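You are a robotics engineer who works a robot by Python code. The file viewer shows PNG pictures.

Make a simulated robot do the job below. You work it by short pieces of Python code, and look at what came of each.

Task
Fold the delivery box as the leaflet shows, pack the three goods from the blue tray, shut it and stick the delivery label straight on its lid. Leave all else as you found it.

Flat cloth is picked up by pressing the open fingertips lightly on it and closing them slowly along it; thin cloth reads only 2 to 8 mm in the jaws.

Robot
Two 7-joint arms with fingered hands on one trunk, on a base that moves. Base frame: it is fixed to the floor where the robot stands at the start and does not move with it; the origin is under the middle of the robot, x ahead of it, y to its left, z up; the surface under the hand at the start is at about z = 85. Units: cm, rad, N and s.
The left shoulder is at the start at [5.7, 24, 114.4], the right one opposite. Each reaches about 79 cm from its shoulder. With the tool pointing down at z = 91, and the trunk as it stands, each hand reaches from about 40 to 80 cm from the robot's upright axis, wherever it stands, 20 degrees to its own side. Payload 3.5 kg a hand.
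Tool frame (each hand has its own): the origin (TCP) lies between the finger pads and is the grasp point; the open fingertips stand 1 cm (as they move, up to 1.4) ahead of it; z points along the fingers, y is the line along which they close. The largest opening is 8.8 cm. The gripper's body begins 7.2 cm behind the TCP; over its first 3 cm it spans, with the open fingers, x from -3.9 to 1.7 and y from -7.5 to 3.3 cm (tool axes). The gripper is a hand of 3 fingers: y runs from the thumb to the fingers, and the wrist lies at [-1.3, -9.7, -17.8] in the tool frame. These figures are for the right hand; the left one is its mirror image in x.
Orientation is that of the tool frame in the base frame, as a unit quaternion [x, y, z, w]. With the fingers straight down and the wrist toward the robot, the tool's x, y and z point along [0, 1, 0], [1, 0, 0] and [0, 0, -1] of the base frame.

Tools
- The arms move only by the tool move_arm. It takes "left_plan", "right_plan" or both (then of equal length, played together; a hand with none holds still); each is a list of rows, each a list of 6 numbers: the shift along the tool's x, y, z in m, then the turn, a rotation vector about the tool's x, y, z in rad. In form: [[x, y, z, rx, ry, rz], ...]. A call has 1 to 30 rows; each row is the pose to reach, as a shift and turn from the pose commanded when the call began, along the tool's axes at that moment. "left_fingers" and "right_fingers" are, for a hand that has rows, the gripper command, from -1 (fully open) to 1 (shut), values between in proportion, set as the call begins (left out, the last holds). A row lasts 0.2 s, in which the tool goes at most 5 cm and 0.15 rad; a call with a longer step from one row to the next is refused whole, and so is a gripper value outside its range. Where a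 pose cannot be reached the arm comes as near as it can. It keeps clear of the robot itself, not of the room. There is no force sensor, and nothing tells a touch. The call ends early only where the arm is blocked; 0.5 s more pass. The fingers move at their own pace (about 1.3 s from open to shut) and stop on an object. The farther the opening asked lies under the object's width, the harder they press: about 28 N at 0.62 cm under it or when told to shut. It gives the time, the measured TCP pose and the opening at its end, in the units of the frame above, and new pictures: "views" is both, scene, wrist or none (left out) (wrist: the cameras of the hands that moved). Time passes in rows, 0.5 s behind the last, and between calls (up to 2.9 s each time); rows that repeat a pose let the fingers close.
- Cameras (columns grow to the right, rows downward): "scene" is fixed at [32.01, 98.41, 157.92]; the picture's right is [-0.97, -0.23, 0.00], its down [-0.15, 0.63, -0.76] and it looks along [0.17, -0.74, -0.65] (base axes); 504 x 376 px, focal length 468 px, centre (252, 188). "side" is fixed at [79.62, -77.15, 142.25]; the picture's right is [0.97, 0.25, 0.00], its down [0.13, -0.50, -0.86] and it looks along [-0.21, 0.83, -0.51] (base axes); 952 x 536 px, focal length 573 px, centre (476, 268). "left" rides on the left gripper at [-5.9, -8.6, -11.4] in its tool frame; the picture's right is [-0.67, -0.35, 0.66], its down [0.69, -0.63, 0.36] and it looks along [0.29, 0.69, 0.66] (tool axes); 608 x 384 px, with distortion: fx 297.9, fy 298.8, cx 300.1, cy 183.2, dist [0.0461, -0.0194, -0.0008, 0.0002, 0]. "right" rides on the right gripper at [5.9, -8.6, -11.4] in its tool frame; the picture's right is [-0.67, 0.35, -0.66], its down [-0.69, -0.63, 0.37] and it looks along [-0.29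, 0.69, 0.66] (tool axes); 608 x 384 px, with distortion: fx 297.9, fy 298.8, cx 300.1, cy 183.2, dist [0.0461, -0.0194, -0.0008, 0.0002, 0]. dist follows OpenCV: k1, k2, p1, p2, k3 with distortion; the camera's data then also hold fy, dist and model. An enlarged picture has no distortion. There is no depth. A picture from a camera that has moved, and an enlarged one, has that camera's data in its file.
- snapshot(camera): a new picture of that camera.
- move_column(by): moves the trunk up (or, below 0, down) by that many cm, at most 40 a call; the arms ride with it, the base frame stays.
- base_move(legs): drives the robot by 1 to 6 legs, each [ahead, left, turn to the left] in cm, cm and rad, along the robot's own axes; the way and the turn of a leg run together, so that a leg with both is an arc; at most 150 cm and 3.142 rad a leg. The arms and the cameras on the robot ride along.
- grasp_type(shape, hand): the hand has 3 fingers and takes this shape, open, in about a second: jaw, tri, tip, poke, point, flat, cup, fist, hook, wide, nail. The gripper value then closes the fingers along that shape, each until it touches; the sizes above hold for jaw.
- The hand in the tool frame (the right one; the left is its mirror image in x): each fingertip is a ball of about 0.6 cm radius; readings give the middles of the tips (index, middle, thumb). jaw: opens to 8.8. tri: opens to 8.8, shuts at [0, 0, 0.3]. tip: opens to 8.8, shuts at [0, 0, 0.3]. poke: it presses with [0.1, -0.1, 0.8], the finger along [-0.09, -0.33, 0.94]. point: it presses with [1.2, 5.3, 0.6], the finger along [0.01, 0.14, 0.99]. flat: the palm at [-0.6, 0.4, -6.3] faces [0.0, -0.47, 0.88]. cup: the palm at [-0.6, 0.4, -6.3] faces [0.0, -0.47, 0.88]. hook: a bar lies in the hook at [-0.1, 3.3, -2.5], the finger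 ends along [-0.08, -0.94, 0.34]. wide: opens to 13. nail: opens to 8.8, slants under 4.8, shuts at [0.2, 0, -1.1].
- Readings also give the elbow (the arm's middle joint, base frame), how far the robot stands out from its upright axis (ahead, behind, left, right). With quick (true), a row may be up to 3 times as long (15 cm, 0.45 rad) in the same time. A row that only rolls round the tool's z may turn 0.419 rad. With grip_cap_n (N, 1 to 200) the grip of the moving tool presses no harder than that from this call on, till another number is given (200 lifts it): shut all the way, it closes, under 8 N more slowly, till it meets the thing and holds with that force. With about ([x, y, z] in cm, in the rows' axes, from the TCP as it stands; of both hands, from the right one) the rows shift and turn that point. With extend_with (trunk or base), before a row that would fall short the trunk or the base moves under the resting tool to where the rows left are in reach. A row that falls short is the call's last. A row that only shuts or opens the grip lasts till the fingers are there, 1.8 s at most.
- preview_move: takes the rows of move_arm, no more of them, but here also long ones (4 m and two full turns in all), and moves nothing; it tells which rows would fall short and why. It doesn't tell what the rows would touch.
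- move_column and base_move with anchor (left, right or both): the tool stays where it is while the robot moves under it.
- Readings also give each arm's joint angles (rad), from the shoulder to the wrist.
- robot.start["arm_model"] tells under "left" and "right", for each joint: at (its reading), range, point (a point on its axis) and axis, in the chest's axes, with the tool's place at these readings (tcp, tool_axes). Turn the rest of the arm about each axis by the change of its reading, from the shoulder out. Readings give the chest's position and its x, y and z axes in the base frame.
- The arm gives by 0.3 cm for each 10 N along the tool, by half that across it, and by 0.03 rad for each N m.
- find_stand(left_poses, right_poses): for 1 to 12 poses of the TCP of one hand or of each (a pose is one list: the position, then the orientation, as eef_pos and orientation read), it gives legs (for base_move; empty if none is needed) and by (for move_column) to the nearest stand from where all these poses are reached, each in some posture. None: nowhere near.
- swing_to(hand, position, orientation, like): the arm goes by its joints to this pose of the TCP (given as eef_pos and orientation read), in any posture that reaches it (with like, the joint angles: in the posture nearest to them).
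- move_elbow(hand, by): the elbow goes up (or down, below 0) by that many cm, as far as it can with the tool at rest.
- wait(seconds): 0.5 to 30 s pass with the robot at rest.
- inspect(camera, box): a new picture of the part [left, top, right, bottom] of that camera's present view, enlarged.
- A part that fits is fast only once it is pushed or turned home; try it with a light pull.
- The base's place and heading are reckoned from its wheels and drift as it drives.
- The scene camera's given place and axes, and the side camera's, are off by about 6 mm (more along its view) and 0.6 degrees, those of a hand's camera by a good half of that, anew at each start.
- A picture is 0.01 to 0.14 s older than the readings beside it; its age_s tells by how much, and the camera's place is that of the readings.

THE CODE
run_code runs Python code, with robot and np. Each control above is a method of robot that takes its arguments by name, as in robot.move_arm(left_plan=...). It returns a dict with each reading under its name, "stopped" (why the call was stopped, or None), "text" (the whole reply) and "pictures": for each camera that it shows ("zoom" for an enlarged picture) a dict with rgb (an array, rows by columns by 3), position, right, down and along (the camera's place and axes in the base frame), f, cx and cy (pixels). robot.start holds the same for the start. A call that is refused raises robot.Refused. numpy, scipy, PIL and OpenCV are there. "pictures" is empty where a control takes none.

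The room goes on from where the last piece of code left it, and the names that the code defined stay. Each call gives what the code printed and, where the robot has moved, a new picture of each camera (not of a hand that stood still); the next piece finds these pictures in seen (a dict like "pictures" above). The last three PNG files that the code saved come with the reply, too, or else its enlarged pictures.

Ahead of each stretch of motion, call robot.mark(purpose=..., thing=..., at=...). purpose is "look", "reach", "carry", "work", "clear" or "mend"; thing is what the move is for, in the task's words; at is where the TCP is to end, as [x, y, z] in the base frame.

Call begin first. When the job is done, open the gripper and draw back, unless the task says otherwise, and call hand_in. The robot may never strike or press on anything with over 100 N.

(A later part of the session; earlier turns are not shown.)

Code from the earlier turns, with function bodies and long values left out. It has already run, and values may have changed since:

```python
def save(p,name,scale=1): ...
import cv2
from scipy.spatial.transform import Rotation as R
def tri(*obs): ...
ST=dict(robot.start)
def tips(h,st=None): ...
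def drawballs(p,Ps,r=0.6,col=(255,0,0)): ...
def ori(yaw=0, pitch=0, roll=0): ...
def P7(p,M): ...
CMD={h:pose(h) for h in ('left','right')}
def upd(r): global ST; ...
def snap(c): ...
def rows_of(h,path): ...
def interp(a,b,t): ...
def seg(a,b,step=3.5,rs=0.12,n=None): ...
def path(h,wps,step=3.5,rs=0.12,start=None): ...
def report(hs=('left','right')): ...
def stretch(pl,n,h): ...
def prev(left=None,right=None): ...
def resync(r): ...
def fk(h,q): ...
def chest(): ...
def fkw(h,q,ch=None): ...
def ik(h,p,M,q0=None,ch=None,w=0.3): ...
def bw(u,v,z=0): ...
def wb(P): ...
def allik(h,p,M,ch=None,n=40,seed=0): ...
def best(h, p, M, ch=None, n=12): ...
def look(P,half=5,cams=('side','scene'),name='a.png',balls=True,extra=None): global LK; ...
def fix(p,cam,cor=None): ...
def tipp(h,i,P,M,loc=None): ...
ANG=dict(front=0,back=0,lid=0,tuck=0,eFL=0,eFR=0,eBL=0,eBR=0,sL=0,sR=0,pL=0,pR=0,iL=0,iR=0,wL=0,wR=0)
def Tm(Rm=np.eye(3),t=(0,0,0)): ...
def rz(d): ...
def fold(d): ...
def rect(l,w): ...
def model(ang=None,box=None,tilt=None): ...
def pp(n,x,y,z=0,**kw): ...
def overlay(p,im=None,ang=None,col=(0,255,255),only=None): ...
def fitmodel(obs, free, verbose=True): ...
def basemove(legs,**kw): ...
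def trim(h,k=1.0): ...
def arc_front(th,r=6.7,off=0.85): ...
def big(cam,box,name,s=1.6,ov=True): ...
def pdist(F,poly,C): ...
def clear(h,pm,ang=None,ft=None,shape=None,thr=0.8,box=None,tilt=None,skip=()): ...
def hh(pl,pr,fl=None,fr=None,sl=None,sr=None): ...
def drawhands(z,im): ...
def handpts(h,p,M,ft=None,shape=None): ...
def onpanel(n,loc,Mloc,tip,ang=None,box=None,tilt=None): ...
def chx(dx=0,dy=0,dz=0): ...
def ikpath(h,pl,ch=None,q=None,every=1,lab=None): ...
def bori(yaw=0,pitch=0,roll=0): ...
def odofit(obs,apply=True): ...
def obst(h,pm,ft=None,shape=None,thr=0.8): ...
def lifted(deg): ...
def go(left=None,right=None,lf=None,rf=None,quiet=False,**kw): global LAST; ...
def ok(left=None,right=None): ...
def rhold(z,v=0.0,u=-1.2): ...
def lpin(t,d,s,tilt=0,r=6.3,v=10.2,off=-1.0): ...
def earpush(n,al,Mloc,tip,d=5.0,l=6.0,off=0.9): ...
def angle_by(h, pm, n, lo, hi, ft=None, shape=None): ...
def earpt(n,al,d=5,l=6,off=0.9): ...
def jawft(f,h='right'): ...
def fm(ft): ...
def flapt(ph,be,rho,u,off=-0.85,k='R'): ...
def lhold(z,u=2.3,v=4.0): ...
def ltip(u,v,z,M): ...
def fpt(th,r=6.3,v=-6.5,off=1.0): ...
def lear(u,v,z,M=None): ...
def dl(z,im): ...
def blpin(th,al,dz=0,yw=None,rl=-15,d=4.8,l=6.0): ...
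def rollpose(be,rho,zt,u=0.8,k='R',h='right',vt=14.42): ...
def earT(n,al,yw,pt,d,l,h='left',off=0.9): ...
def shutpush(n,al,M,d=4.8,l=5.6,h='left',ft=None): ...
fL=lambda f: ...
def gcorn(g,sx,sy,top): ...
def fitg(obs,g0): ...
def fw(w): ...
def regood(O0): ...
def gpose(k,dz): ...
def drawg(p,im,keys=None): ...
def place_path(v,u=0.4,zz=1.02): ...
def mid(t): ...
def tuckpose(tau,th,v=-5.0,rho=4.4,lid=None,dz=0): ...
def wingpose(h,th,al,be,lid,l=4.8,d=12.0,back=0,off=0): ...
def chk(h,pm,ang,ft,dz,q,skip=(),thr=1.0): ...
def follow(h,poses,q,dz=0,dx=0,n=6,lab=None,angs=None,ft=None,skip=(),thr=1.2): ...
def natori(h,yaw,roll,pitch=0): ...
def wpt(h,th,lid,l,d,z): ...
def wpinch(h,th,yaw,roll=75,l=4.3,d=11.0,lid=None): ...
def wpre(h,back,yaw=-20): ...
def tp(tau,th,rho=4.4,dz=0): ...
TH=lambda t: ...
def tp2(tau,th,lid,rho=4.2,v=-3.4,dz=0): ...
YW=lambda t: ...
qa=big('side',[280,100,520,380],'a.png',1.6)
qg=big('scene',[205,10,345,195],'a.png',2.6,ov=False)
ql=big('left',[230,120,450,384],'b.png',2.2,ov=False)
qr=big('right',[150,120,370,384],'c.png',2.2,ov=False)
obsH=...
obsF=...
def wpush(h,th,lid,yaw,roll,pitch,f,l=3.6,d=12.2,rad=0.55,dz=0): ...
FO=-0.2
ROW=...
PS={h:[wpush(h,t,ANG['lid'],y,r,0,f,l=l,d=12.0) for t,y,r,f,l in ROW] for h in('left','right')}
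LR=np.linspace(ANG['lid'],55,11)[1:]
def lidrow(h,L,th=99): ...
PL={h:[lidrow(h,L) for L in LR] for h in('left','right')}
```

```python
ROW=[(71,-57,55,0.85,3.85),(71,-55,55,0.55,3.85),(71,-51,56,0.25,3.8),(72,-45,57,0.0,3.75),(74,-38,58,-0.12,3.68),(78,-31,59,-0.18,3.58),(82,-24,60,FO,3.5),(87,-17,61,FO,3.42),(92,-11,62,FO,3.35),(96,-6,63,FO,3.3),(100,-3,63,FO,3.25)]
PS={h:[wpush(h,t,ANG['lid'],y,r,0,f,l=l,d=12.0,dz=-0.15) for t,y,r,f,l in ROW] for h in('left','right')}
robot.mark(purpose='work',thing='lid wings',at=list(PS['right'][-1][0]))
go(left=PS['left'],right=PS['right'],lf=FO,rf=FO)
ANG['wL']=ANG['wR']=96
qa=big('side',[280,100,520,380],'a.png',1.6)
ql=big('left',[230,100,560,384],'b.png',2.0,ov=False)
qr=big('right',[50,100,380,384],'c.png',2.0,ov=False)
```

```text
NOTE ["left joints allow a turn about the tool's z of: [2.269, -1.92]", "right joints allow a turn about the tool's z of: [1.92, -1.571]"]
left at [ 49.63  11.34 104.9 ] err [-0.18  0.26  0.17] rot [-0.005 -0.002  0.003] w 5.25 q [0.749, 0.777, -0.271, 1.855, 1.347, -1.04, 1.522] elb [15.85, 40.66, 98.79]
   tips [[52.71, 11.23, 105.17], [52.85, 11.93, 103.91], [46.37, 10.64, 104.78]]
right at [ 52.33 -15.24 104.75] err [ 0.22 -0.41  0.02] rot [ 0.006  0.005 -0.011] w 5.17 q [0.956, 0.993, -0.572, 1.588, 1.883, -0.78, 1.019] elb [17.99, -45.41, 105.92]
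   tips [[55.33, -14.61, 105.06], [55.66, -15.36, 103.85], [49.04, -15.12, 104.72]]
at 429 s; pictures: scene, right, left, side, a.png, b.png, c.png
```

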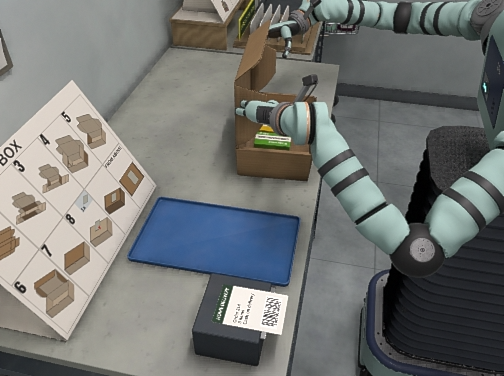

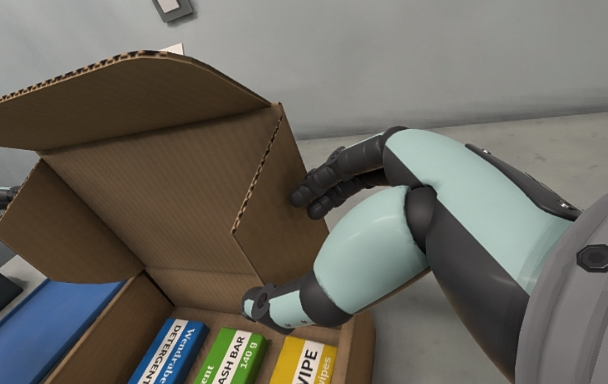

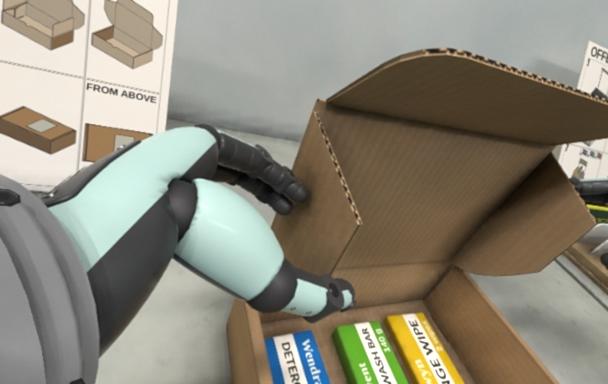

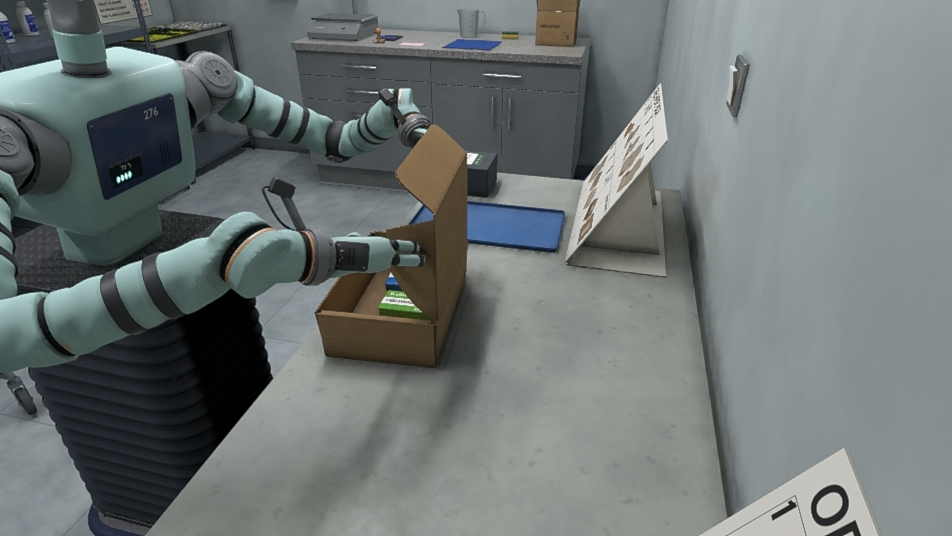

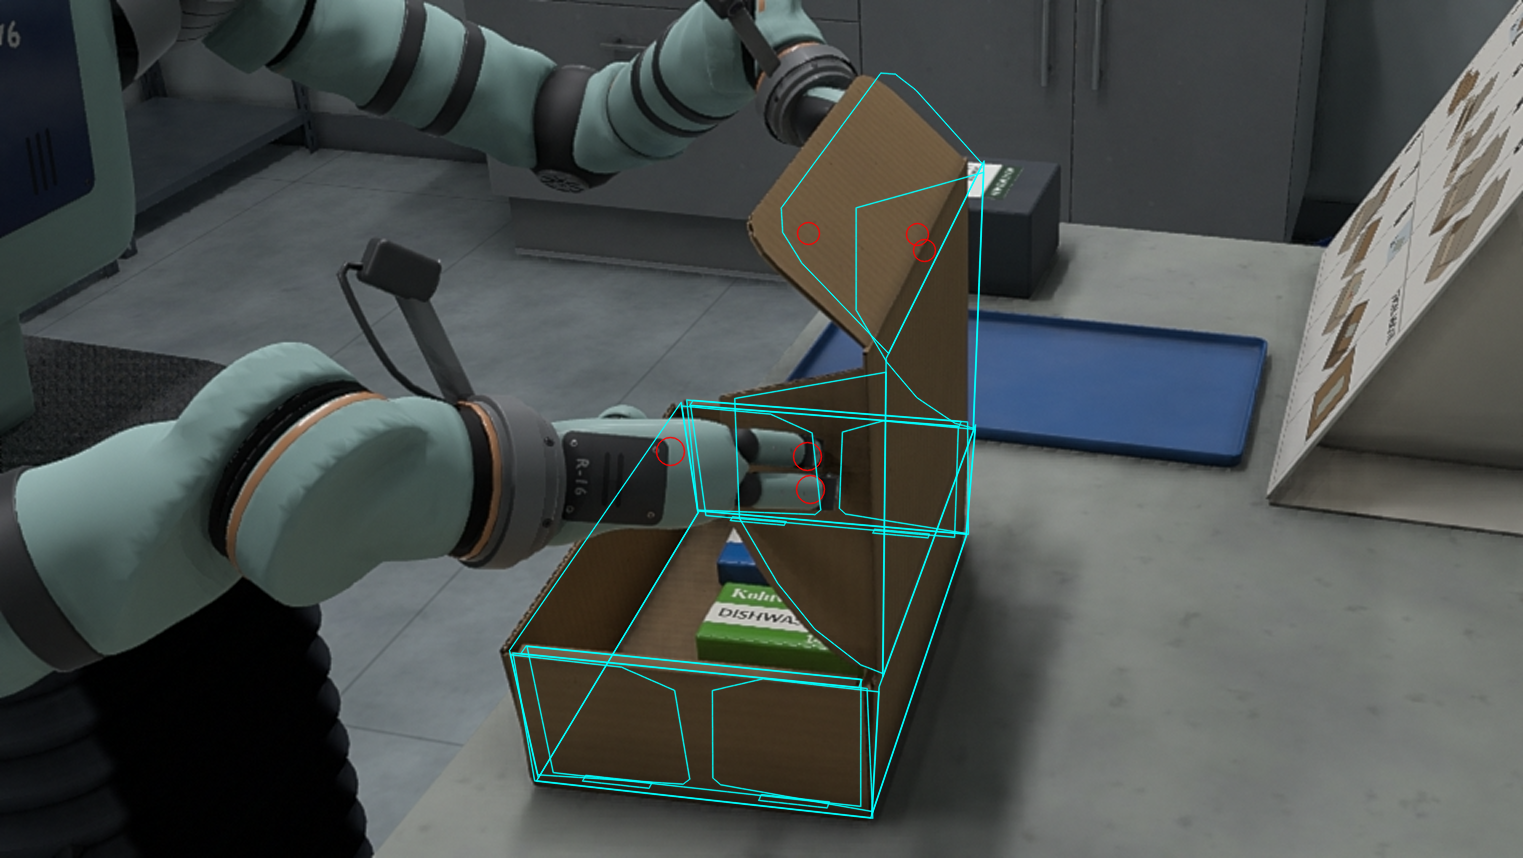

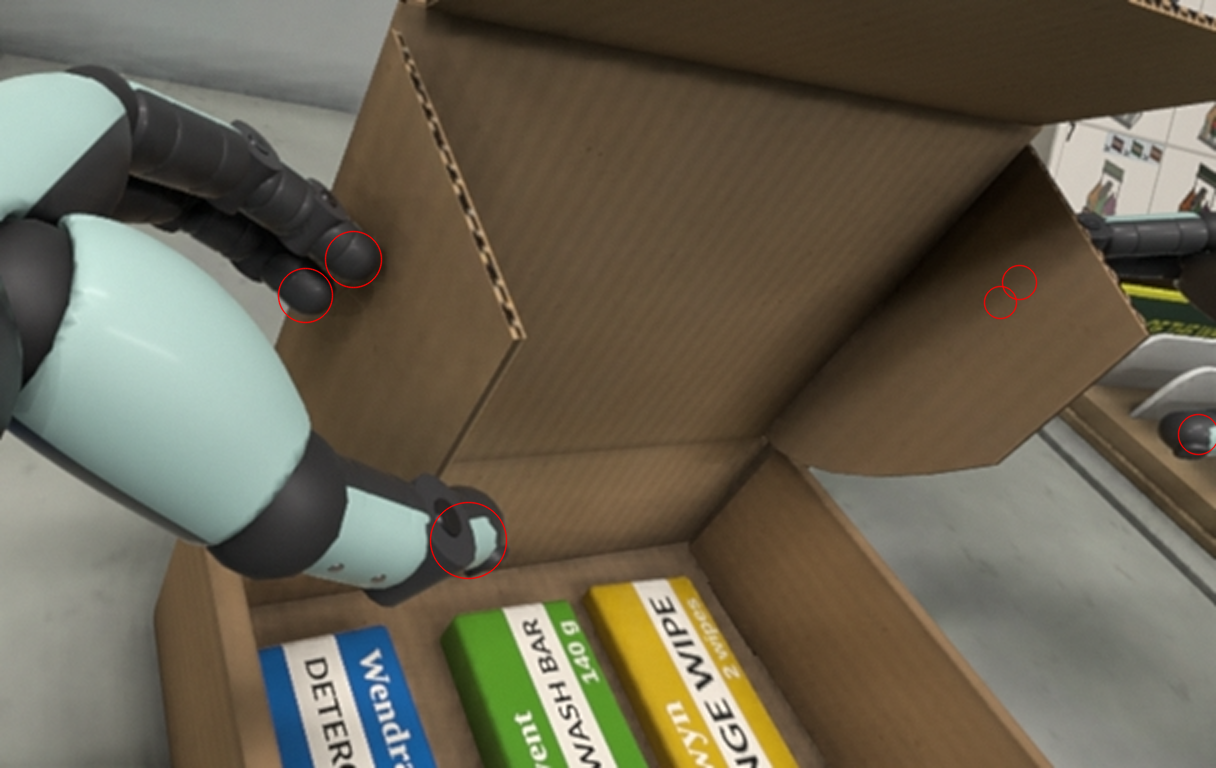

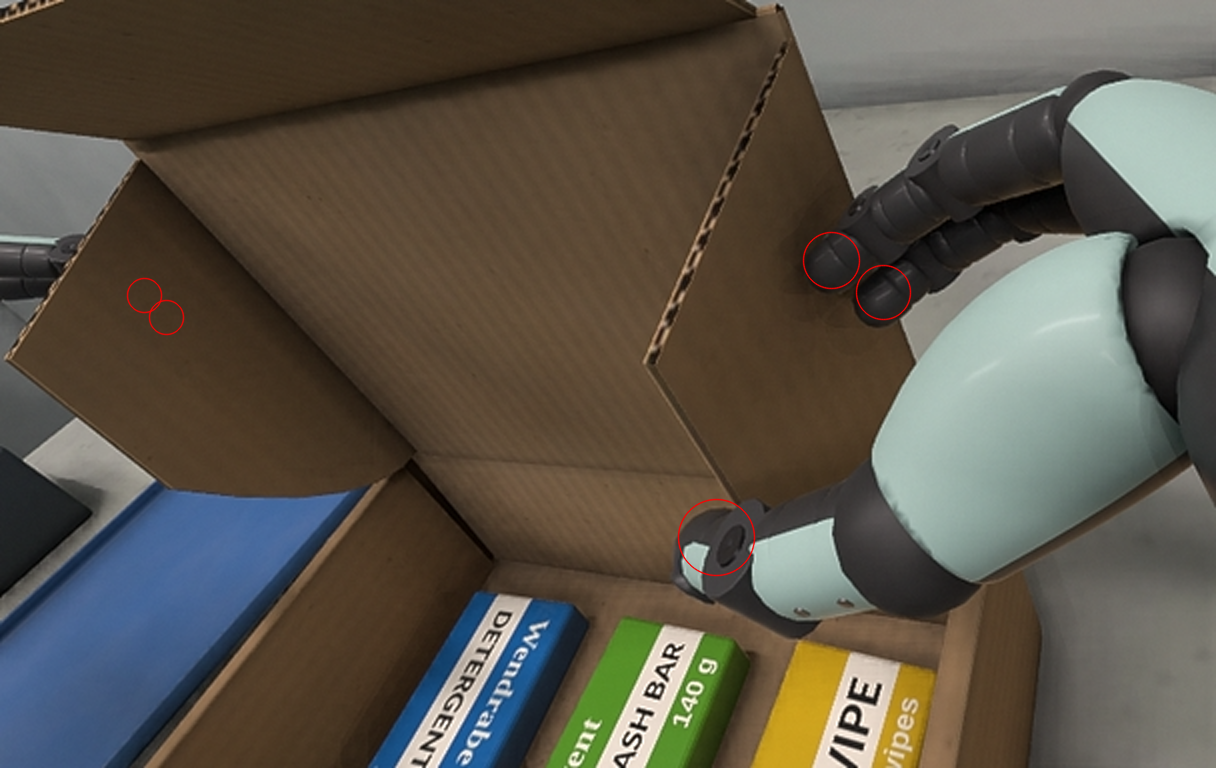

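```python
obsH=[(ql,(518,338),'wL',(7,-13.6,-0.13)),(ql,(397,33),'wL',(0,-16.1,-0.13)),(ql,(1144,333),'wR',(7,13.6)),(ql,(998,463),'wR',(7,7.4)),(ql,(1031,147),'wR',(0,16.1)),(ql,(766,437),'lid',(0.1,-12.5)),
(qr,(650,362),'wR',(7,13.6,-0.13)),(qr,(785,43),'wR',(0,16.1,-0.13)),(qr,(9,359),'wL',(7,-13.6)),(qr,(170,488),'wL',(7,-7.4)),(qr,(139,159),'wL',(0,-16.1)),(qr,(416,453),'lid',(0.1,12.5))]
obsF=[(qa,(535,783),'base',(-8.75,-13.8,-0.25)),(qa,(873,820),'base',(8.75,-13.8,-0.25)),(qa,(503,652),'front',(7.85,13.3,-0.13)),(qa,(866,351),'lid',(16.75,-12.3,-0.13)),(qa,(965,158),'lid',(16.75,12.3,-0.13)),(qa,(720,397),'wR',(7,13.6,-0.13))]
fitmodel(obsH+obsF,['xy','yaw','lid','wL','wR'])
for h,n in(('left','wL'),('right','wR')):
    F=model()[0][n]; print(h,np.round((tips(h)-F[:3,3])@F[:3,:3],2).tolist(),ST[h+'_fingertips'])
```

```text
BOX [array([47.573, -2.221, 85.2  ]), np.float64(0.09553509012405657)] tilt [0 0] {'lid': 4.9, 'wL': 99.1, 'wR': 100.9} res [ 0.11  0.3  -0.28 -0.05  0.25  0.19 -0.08  0.17  0.07 -0.18 -0.22 -0.05 -0.19 -0.06  0.05 -0.22 -0.09 -0.09 -0.02 -0.15 -0.21 -0.22 -0.07 -0.3  -0.23  0.3
 -0.17  0.24  0.04 -0.03  0.15  0.16  0.07  0.16  0.12  0.1 ]
left [[2.69, -12.11, -0.84], [2.39, -10.85, -1.48], [8.98, -11.77, -1.86]] [[-0.48, 3.03, 0.37], [0.94, 3.27, 0.34], [0.0, -3.33, 0.25]]
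right [[2.49, 12.0, -1.06], [2.1, 10.79, -1.78], [8.71, 11.71, -2.17]] [[0.54, 3.01, 0.35], [-0.88, 3.33, 0.22], [0.05, -3.29, 0.2]]
at 429 s; pictures: none, as the robot has not moved
```

```python
def lidswing(h,L1,n=10,slide=0.4,pitch=14,yaw=3):
    L0=ANG['lid']; F0=model()[0]['lid']; p,M=CMD[h]; t=np.array(ST[h+'_fingertips'][0]); P=p+M@t
    loc=F0[:3,:3].T@(P-F0[:3,3]); ax=F0[:3,1]*np.sign(F0[:3,1][1]); out=[]; s=1 if h=='right' else -1
    for k in np.arange(1,n+1)/n:
        F=model({'lid':L0+(L1-L0)*k})[0]['lid']; Q=F[:3,:3]@(loc-[slide*k,0,0])+F[:3,3]
        N=R.from_rotvec(-ax*np.radians(pitch*k)).as_matrix()@R.from_euler('z',s*yaw*k,degrees=True).as_matrix()@M
        out.append((Q-N@t,N))
    return out
PL={h:lidswing(h,56) for h in('left','right')}
for h in PL: print(h,np.round(wb(PL[h][-1][0]),2),clear(h,PL[h][-1],{'lid':56},thr=2.0))
if ok(left=PL['left'],right=PL['right']):
    robot.mark(purpose='work',thing='lid',at=list(PL['right'][-1][0]))
    go(left=PL['left'],right=PL['right'])
    ANG['lid']=55
    qa=big('side',[280,150,520,380],'a.png',1.6)
    qg=big('scene',[205,50,345,195],'b.png',2.4,ov=False)
```

```text
left [-4.27 13.18 12.01] f0-lid 1.6, f0-wL 0.3, tip0-wL -0.3, f1-wL 1.1, tip1-wL 0.4, tip2-wL 1.6
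right [ -4.42 -13.14  11.84] f0-lid 1.8, f0-wR 0.4, tip0-wR -0.2, f1-wR 1.3, tip1-wR 0.6, tip2-wR 1.8
every row is in reach
left fingertips at the last pose, as now bent (base frame): [[44.9, 10.2, 98.3], [45.3, 11.0, 97.2], [38.8, 10.1, 96.4]]
right fingertips at the last pose, as now bent (base frame): [[47.3, -15.1, 98.1], [47.9, -15.6, 97.0], [41.3, -15.9, 96.2]]
NOTE ["left joints allow a turn about the tool's z of: [0.175, -1.396]", "right joints allow a turn about the tool's z of: [0.0, -1.571]"]
left at [42.07 10.6  97.37] err [0.01 0.11 0.16] rot [ 0.004  0.005 -0.004] w 5.26 q [0.374, 0.717, -0.265, 2.079, 1.101, -0.716, 1.182] elb [6.98, 41.4, 92.8]
   tips [[45.15, 10.35, 98.45], [45.49, 10.93, 97.16], [38.89, 10.11, 96.47]]
right at [ 44.44 -16.02  97.15] err [ 0.01 -0.29  0.11] rot [ 0.002 -0.002 -0.004] w 5.28 q [0.513, 0.939, -0.393, 1.833, 1.843, -0.55, 0.532] elb [9.66, -47.15, 98.31]
   tips [[47.42, -15.2, 98.22], [47.89, -15.93, 97.1], [41.25, -16.09, 96.3]]
at 432 s; pictures: scene, right, left, side, a.png, b.png
```

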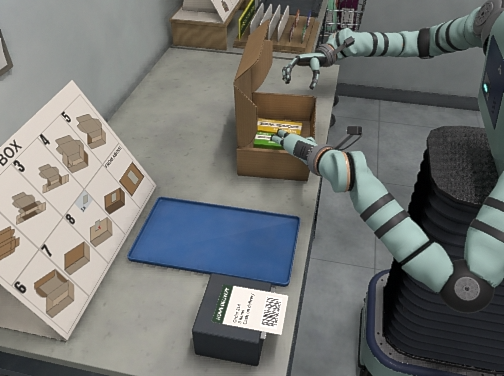

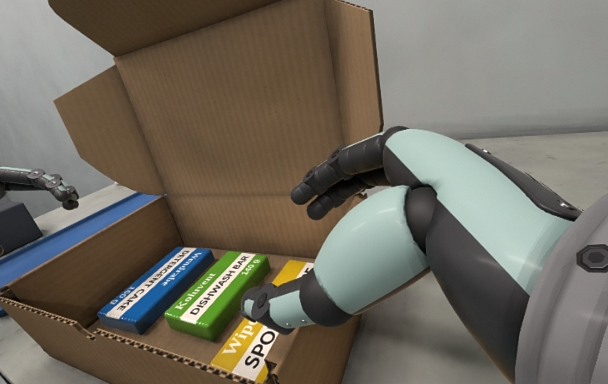

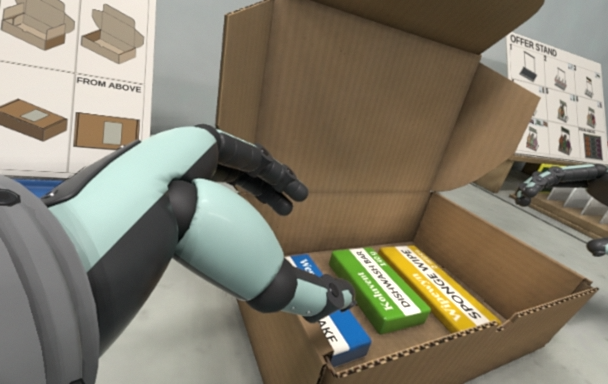

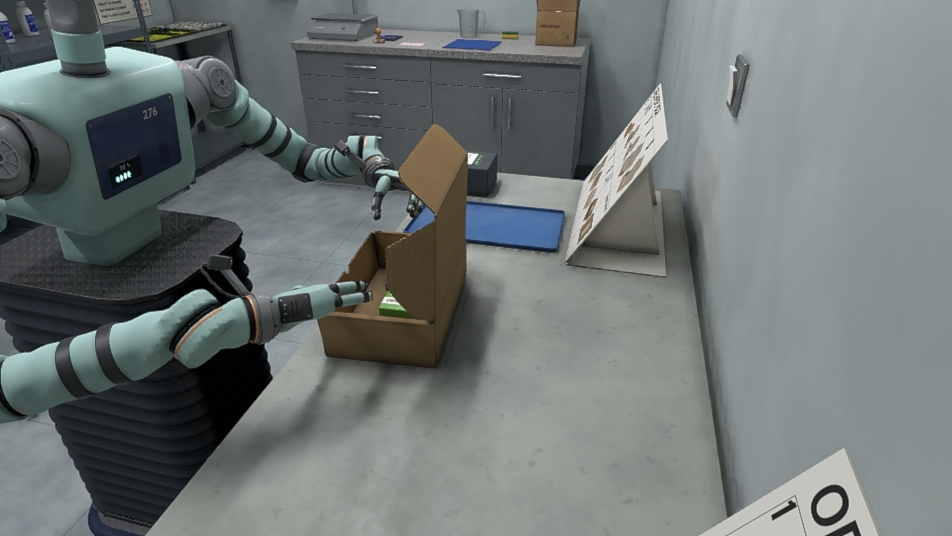

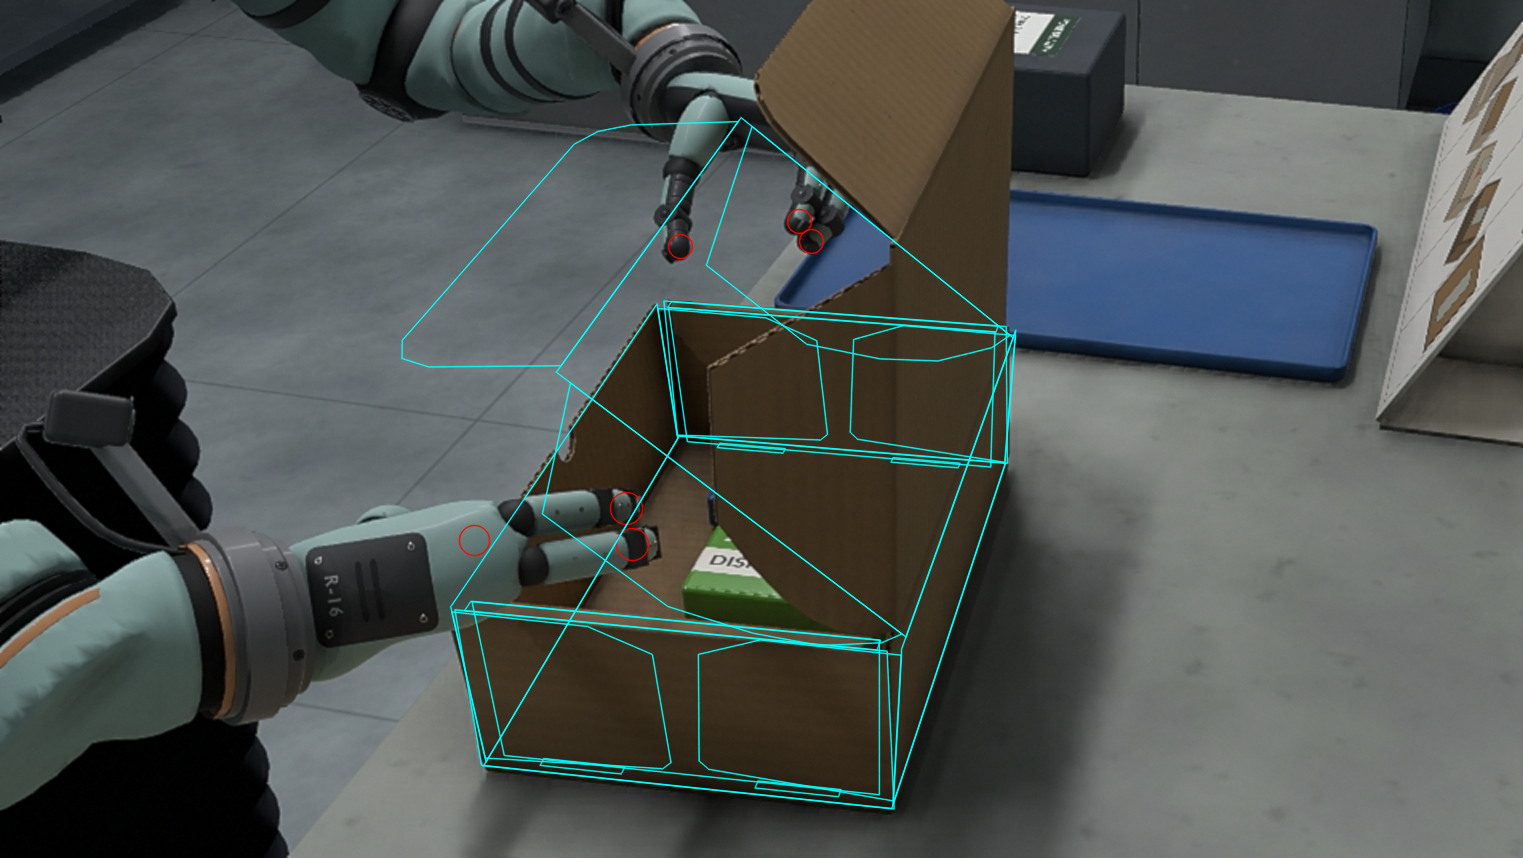

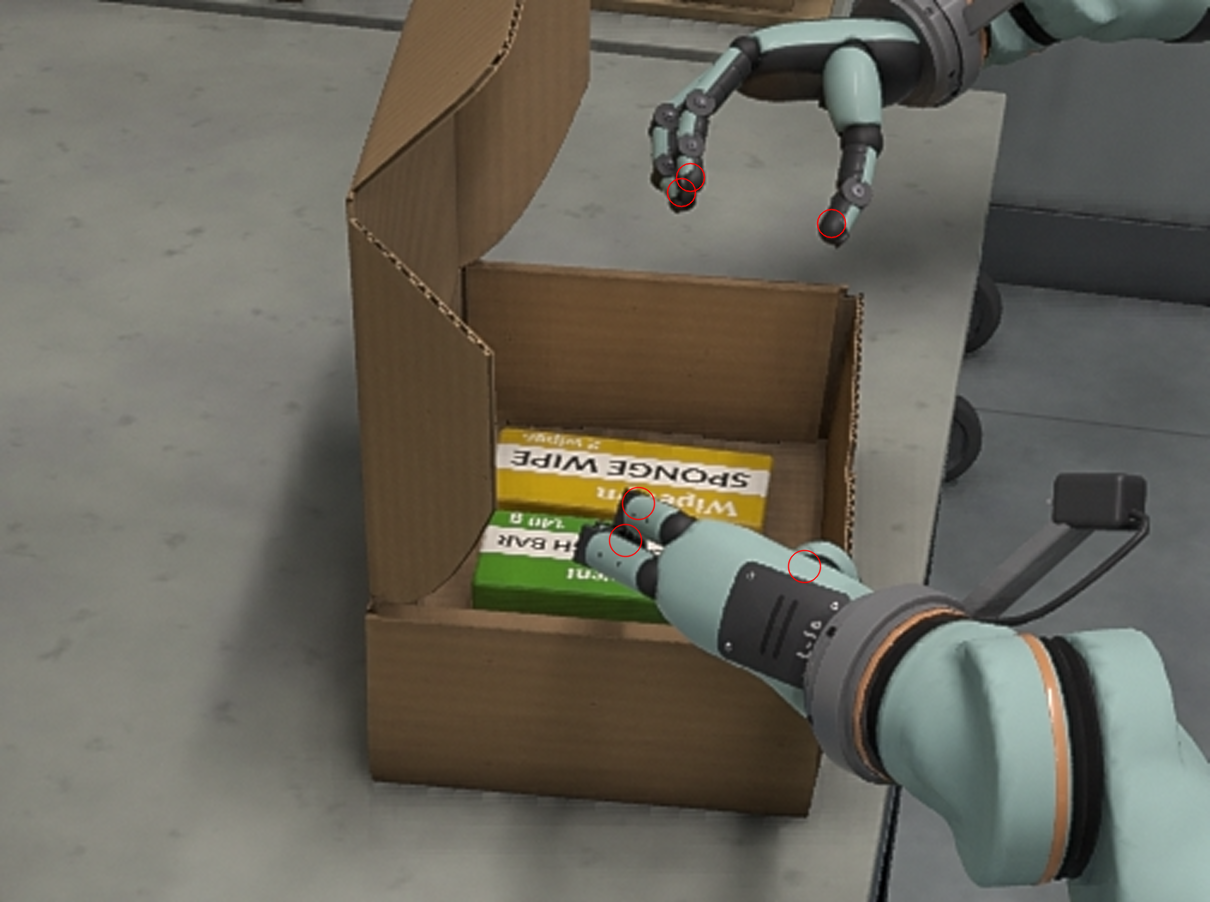

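```python
ANG['lid']=4; ANG['wL']=ANG['wR']=52
ql=big('left',[400,150,500,240],'a.png',1.6,ov=False)
qr=big('right',[110,150,210,240],'b.png',1.6,ov=False)
qs=big('side',[405,290,455,335],'c.png',1.1,ov=False)
```

```text
at 432 s; pictures: a.png, b.png, c.png
```

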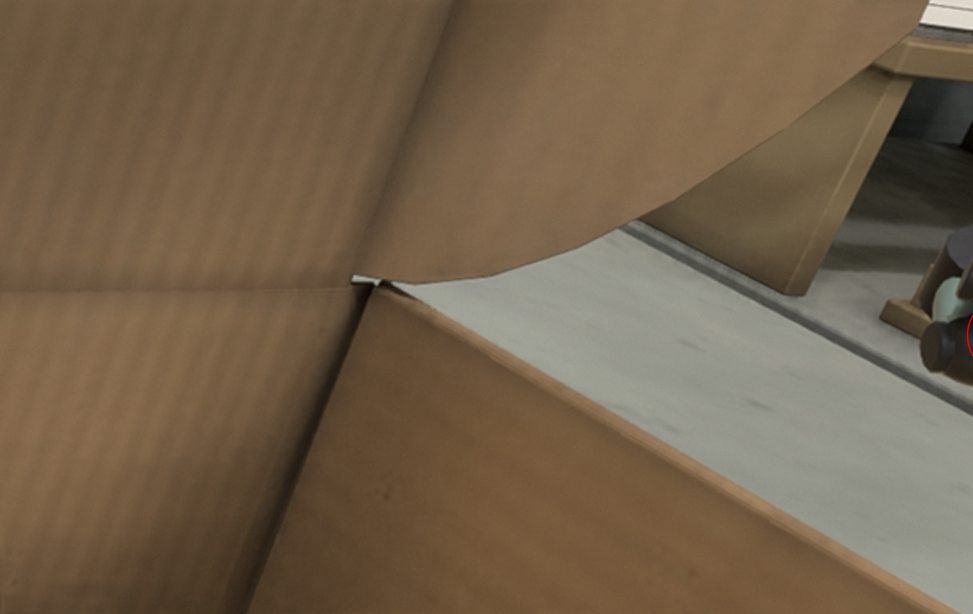

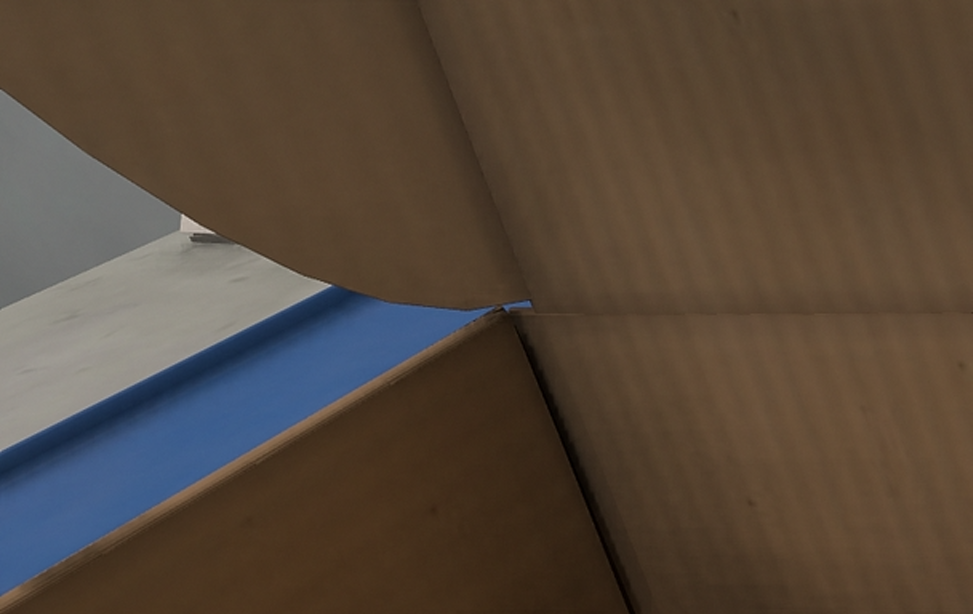

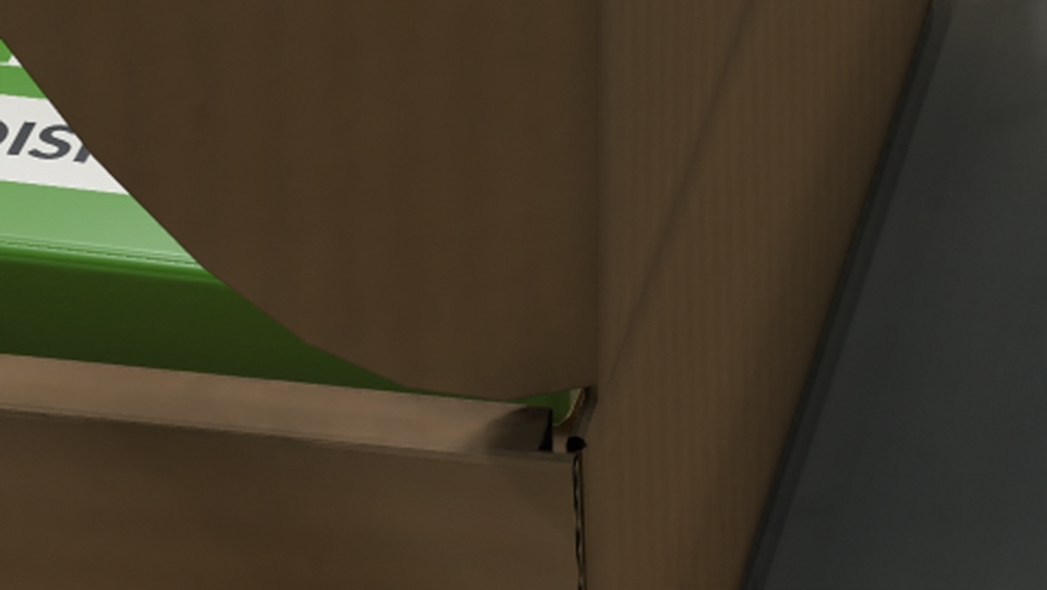

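```python
obsF=[(qa,(485,770),'base',(-8.75,-13.8,-0.25)),(qa,(895,811),'base',(8.75,-13.8,-0.25)),(qa,(1007,468),'base',(8.75,13.8,-0.25)),(qa,(893,244),'lid',(16.75,-12.3,-0.13)),(qa,(710,367),'wR',(7,13.6,-0.13)),(qa,(755,88),'tuck',(6.7,-11.3,-0.13)),
(qg,(372,780),'base',(8.75,13.8,-0.25)),(qg,(807,816),'base',(-8.75,13.8,-0.25)),(qg,(351,200),'lid',(16.75,12.3,-0.13)),(qg,(491,353),'wL',(7,-13.6,-0.13)),(qg,(589,78),'wR',(7,7.4)),(qg,(495,65),'tuck',(6.7,11.3,-0.13))]
L=snap('left'); Rr=snap('right')
obsH=[(L,(543,95),'wR',(7,13.6)),(L,(520,151),'wR',(7,7.4)),(L,(481,62),'wR',(0,16.1)),(L,(226,14),'wL',(7,-13.6)),(Rr,(55,101),'wL',(7,-13.6)),(Rr,(78,156),'wL',(7,-7.4)),(Rr,(115,65),'wL',(0,-16.1)),(Rr,(372,11),'wR',(7,13.6))]
fitmodel(obsF+obsH,['xy','yaw','lid','wL','wR','tuck'])
def cpose(h,th,lid,yaw,roll,D,d,l=None,pit=1.0,nb=0.27+0.55):
    # thumb on the wing's outer face, fingers behind the lid; hand fixed to the lid (pit=1)
    s=1 if h=='right' else -1; n='wR' if h=='right' else 'wL'
    M=natori(h,yaw,roll,pit*(lid-4.5)); ft=jawft(1-2*(D-1.2)/8.8,h)
    F=model({n:th,'lid':lid})[0]; Fl=F['lid']; Fw=F[n]
    T=ft@M.T; i=np.argmax(T[:2]@Fl[:3,2])
    A=np.array([Fl[:3,2],Fw[:3,2],Fl[:3,0]])
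    b=np.array([Fl[:3,2]@(Fl[:3,3]-T[i])-nb, Fw[:3,2]@(Fw[:3,3]-T[2])-nb, Fl[:3,0]@(Fl[:3,3]-T[2])+d])
    P=np.linalg.solve(A,b); return (P,M),ft
for h in('right','left'):
  for yaw,roll,D in((15,55,6.5),(20,50,6.0),(20,55,6.5),(25,50,6.0)):
    pm,ft=cpose(h,96,4.5,yaw,roll,D,12.5); F=model({'wR':96,'wL':96,'lid':4.5})[0]; T=ft@pm[1].T+pm[0]
    n='wR' if h=='right' else 'wL'
    q,e=ik(h,pm[0],pm[1]); J=fkw(h,q)[2]
    print(h,yaw,roll,D,'f',np.round((T[:2]-F['lid'][:3,3])@F['lid'][:3,:3],1).tolist(),'th',np.round((T[2]-F[n][:3,3])@F[n][:3,:3],1),'wd %.1f e%.2f'%(np.linalg.norm(J[5]-J[1]),e),clear(h,pm,{'wR':96,'wL':96,'lid':4.5},ft,thr=1.0))
```

```text
BOX [array([47.517, -2.259, 85.2  ]), np.float64(0.0893436524318577)] tilt [0 0] {'lid': 4.3, 'wL': 52.3, 'wR': 51.3, 'tuck': 46.0} res [-0.33  0.14 -0.24  0.32  0.08 -0.11  0.02  0.09 -0.05  0.32  0.1   0.38 -0.04  0.1   0.23  0.21 -0.21 -0.11 -0.09  0.11 -0.2   0.09 -0.2  -0.04  0.14  0.25
 -0.47  0.23  0.09 -0.26  0.04  0.01 -0.41 -0.08  0.23  0.01 -0.1  -0.3  -0.22  0.02]
right 15 55 6.5 f [[12.9, -10.8, -0.8], [11.7, -11.5, -1.0]] th [ 5.3 12.5 -0.8] wd 54.0 e0.02 f0-lid 0.4, tip0-lid -0.0, f1-lid 0.6, tip1-lid 0.2, f1-wR 0.9, tip1-wR 0.9, th-wR 0.6, tip2-wR -0.0
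right 20 50 6.0 f [[12.8, -10.5, -0.8], [11.8, -11.2, -1.1]] th [ 4.6 12.5 -0.8] wd 55.3 e0.02 f0-lid 0.5, tip0-lid -0.0, f1-lid 0.8, tip1-lid 0.3, th-wR 0.5, tip2-wR -0.0
right 20 55 6.5 f [[12.9, -10.3, -0.8], [11.7, -10.9, -1.1]] th [ 5.1 12.5 -0.8] wd 55.5 e0.03 f0-lid 0.4, tip0-lid -0.0, f1-lid 0.7, tip1-lid 0.2, th-wR 0.6, tip2-wR -0.0
right 25 50 6.0 f [[12.8, -10.0, -0.8], [11.8, -10.8, -1.2]] th [ 4.4 12.5 -0.8] wd 56.9 e0.04 f0-lid 0.5, tip0-lid -0.0, f1-lid 0.9, tip1-lid 0.3, th-wR 0.5, tip2-wR -0.0
left 15 55 6.5 f [[12.9, 10.8, -0.8], [11.7, 11.5, -1.0]] th [  5.3 -12.5  -0.8] wd 48.7 e0.01 f0-lid 0.4, tip0-lid -0.0, f1-lid 0.6, tip1-lid 0.2, f1-wL 0.9, tip1-wL 0.9, th-wL 0.6, tip2-wL -0.0
left 20 50 6.0 f [[12.8, 10.5, -0.8], [11.8, 11.2, -1.1]] th [  4.6 -12.5  -0.8] wd 50.2 e0.02 f0-lid 0.5, tip0-lid -0.0, f1-lid 0.8, tip1-lid 0.3, th-wL 0.5, tip2-wL -0.0
left 20 55 6.5 f [[12.9, 10.3, -0.8], [11.7, 10.9, -1.1]] th [  5.1 -12.5  -0.8] wd 50.3 e0.02 f0-lid 0.4, tip0-lid -0.0, f1-lid 0.7, tip1-lid 0.2, th-wL 0.6, tip2-wL -0.0
left 25 50 6.0 f [[12.8, 10.0, -0.8], [11.8, 10.8, -1.2]] th [  4.4 -12.5  -0.8] wd 51.8 e0.02 f0-lid 0.5, tip0-lid -0.0, f1-lid 0.9, tip1-lid 0.3, th-wL 0.5, tip2-wL -0.0
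at 432 s; pictures: none, as the robot has not moved
```

```python
DC=6.3; FC=1-2*(DC-1.2)/8.8; D0=13.0
PC={}
for h in('left','right'):
    s=1 if h=='left' else -1
    (Pe,Me),ft=cpose(h,96,ANG['lid'],18,50,DC,D0); e=wb(Pe)
    PC[h]=path(h,[(bw(-2.5,s*18.5,14.5),natori(h,0,58,9),3.5),(bw(2.5,s*22,18.5),natori(h,0,53,3),3.5),(bw(6.6,s*21.5,20.6),natori(h,1,50),3),(bw(e[0]-0.1,s*17.5,e[2]+0.3),natori(h,7,50),2.5),(Pe,Me,1.2)])
    n='wR' if h=='right' else 'wL'
    for pm in PC[h]:
        a=angle_by(h,pm,n,40,110,ft); th=max(52,a[0]+2) if a else 52
        if h=='right': print(np.round(wb(pm[0]),1),a,clear(h,pm,{n:th},ft,thr=1.2))
print(len(PC['left']),len(PC['right']),FC)
print(ok(left=PC['left'],right=PC['right']))
```

```text
[ -3.4 -15.8  13.2] None 
[ -2.5 -18.5  14.5] None 
[ -0.8 -19.7  15.8] None 
[  0.8 -20.8  17.2] None 
[  2.5 -22.   18.5] None 
[  4.5 -21.8  19.5] None 
[  6.6 -21.5  20.6] None 
[  6.9 -19.5  21. ] None 
[  7.2 -17.5  21.3] (np.float64(50.0), 'tip2') th-wR 0.8, tip2-wR 0.1
[  7.2 -16.4  21.2] (np.float64(58.0), 'tip2') th-wR 0.8, tip2-wR 0.2
[  7.3 -15.3  21.2] (np.float64(64.0), 'tip2') tip0-wR 1.1, th-wR 0.6, tip2-wR 0.0
[  7.3 -14.2  21.1] (np.float64(74.0), 'tip2') f0-lid 0.8, tip0-lid 0.2, tip1-lid 0.9, f0-wR 0.9, tip0-wR 0.2, tip1-wR 0.8, th-wR 0.7, tip2-wR 0.1
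[  7.3 -13.1  21.1] (np.float64(84.0), 'tip2') f0-lid 0.4, tip0-lid 0.0, f1-lid 0.8, tip1-lid 0.2, f0-wR 0.7, tip0-wR 0.5, f1-wR 1.0, tip1-wR 0.5, th-wR 0.7, tip2-wR 0.1
[  7.3 -12.   21. ] (np.float64(96.0), 'tip2') f0-lid 0.4, tip0-lid -0.0, f1-lid 0.7, tip1-lid 0.2, f1-wR 1.1, tip1-wR 1.0, th-wR 0.7, tip2-wR 0.1
14 14 -0.15909090909090895
every row is in reach
left fingertips at the last pose, as now bent (base frame): [[56.6, 9.0, 106.5], [56.9, 9.8, 105.3], [50.3, 10.9, 106.2]]
right fingertips at the last pose, as now bent (base frame): [[58.7, -11.9, 106.5], [59.1, -12.6, 105.4], [52.8, -14.8, 106.2]]
True
at 432 s; pictures: scene, side
```

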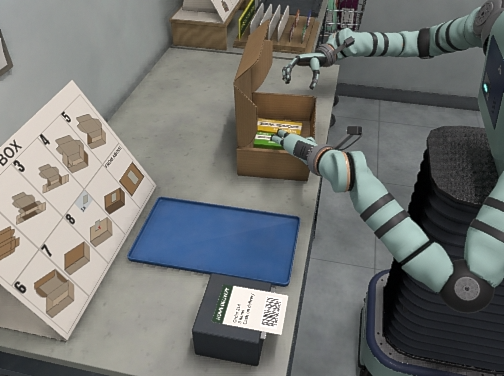

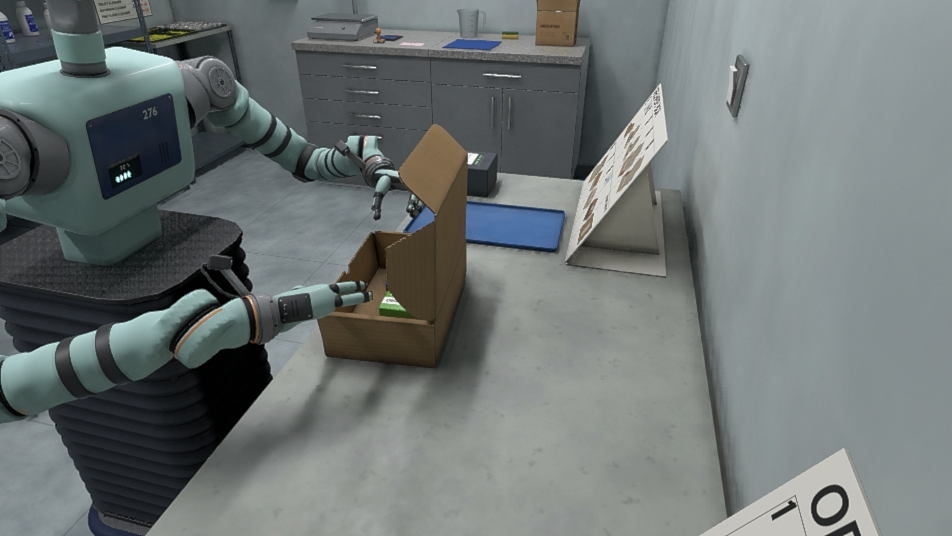

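```python
DC=6.4; D0=12.8
for h in('left','right'):
    s=1 if h=='left' else -1
    (Pe,Me),ft=cpose(h,99,ANG['lid'],18,50,DC,D0,nb=0.82); Pe=Pe+(bw(0.3,0,0)-bw(0,0,0)); e=wb(Pe)
    PC[h]=path(h,[(bw(-2.5,s*18.5,14.5),natori(h,0,58,9),3.5),(bw(2.5,s*22,18.5),natori(h,0,53,3),3.5),(bw(6.8,s*21.5,20.5),natori(h,1,50),3),(bw(e[0]+0.1,s*17.5,e[2]+0.2),natori(h,7,50),2.5),(Pe,Me,1.2)])
robot.mark(purpose='mend',thing='lid wings',at=list(Pe))
go(left=PC['left'],right=PC['right'])
ANG['wL']=ANG['wR']=96
qa=big('side',[280,100,520,380],'a.png',1.6)
L=snap('left'); Rr=snap('right')
save(cv2.resize(overlay(L,drawballs(L,tips('left'))),None,fx=2,fy=2,interpolation=cv2.INTER_CUBIC),'b.png')
save(cv2.resize(overlay(Rr,drawballs(Rr,tips('right'))),None,fx=2,fy=2,interpolation=cv2.INTER_CUBIC),'c.png')
```

```text
NOTE ["left joints allow a turn about the tool's z of: [1.222, -1.745]", "right joints allow a turn about the tool's z of: [1.396, -0.524]", 'stopped in row 14 (left hand): the arm was blocked; the commanded pose is now the measured one']
STOPPED stopped in row 14 (left hand): the arm was blocked; the commanded pose is now the measured one
left at [ 54.43  12.17 106.5 ] err [0. 0. 0.] rot [0. 0. 0.] w 4.33 q [1.101, 0.819, -0.436, 1.389, 1.881, -1.241, 0.965] elb [22.43, 38.68, 106.69]
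   tips [[56.61, 11.33, 106.62], [57.36, 12.01, 105.62], [51.62, 12.45, 106.15]]
right at [ 56.88 -15.45 106.5 ] err [0. 0. 0.] rot [0. 0. 0.] w 5.49 q [1.288, 0.78, -0.579, 0.99, 2.239, -1.365, 0.592] elb [24.67, -38.05, 110.65]
   tips [[59.85, -13.52, 106.71], [60.14, -14.68, 105.69], [53.9, -16.38, 106.34]]
at 437 s; pictures: scene, right, left, side, a.png, b.png, c.png
```

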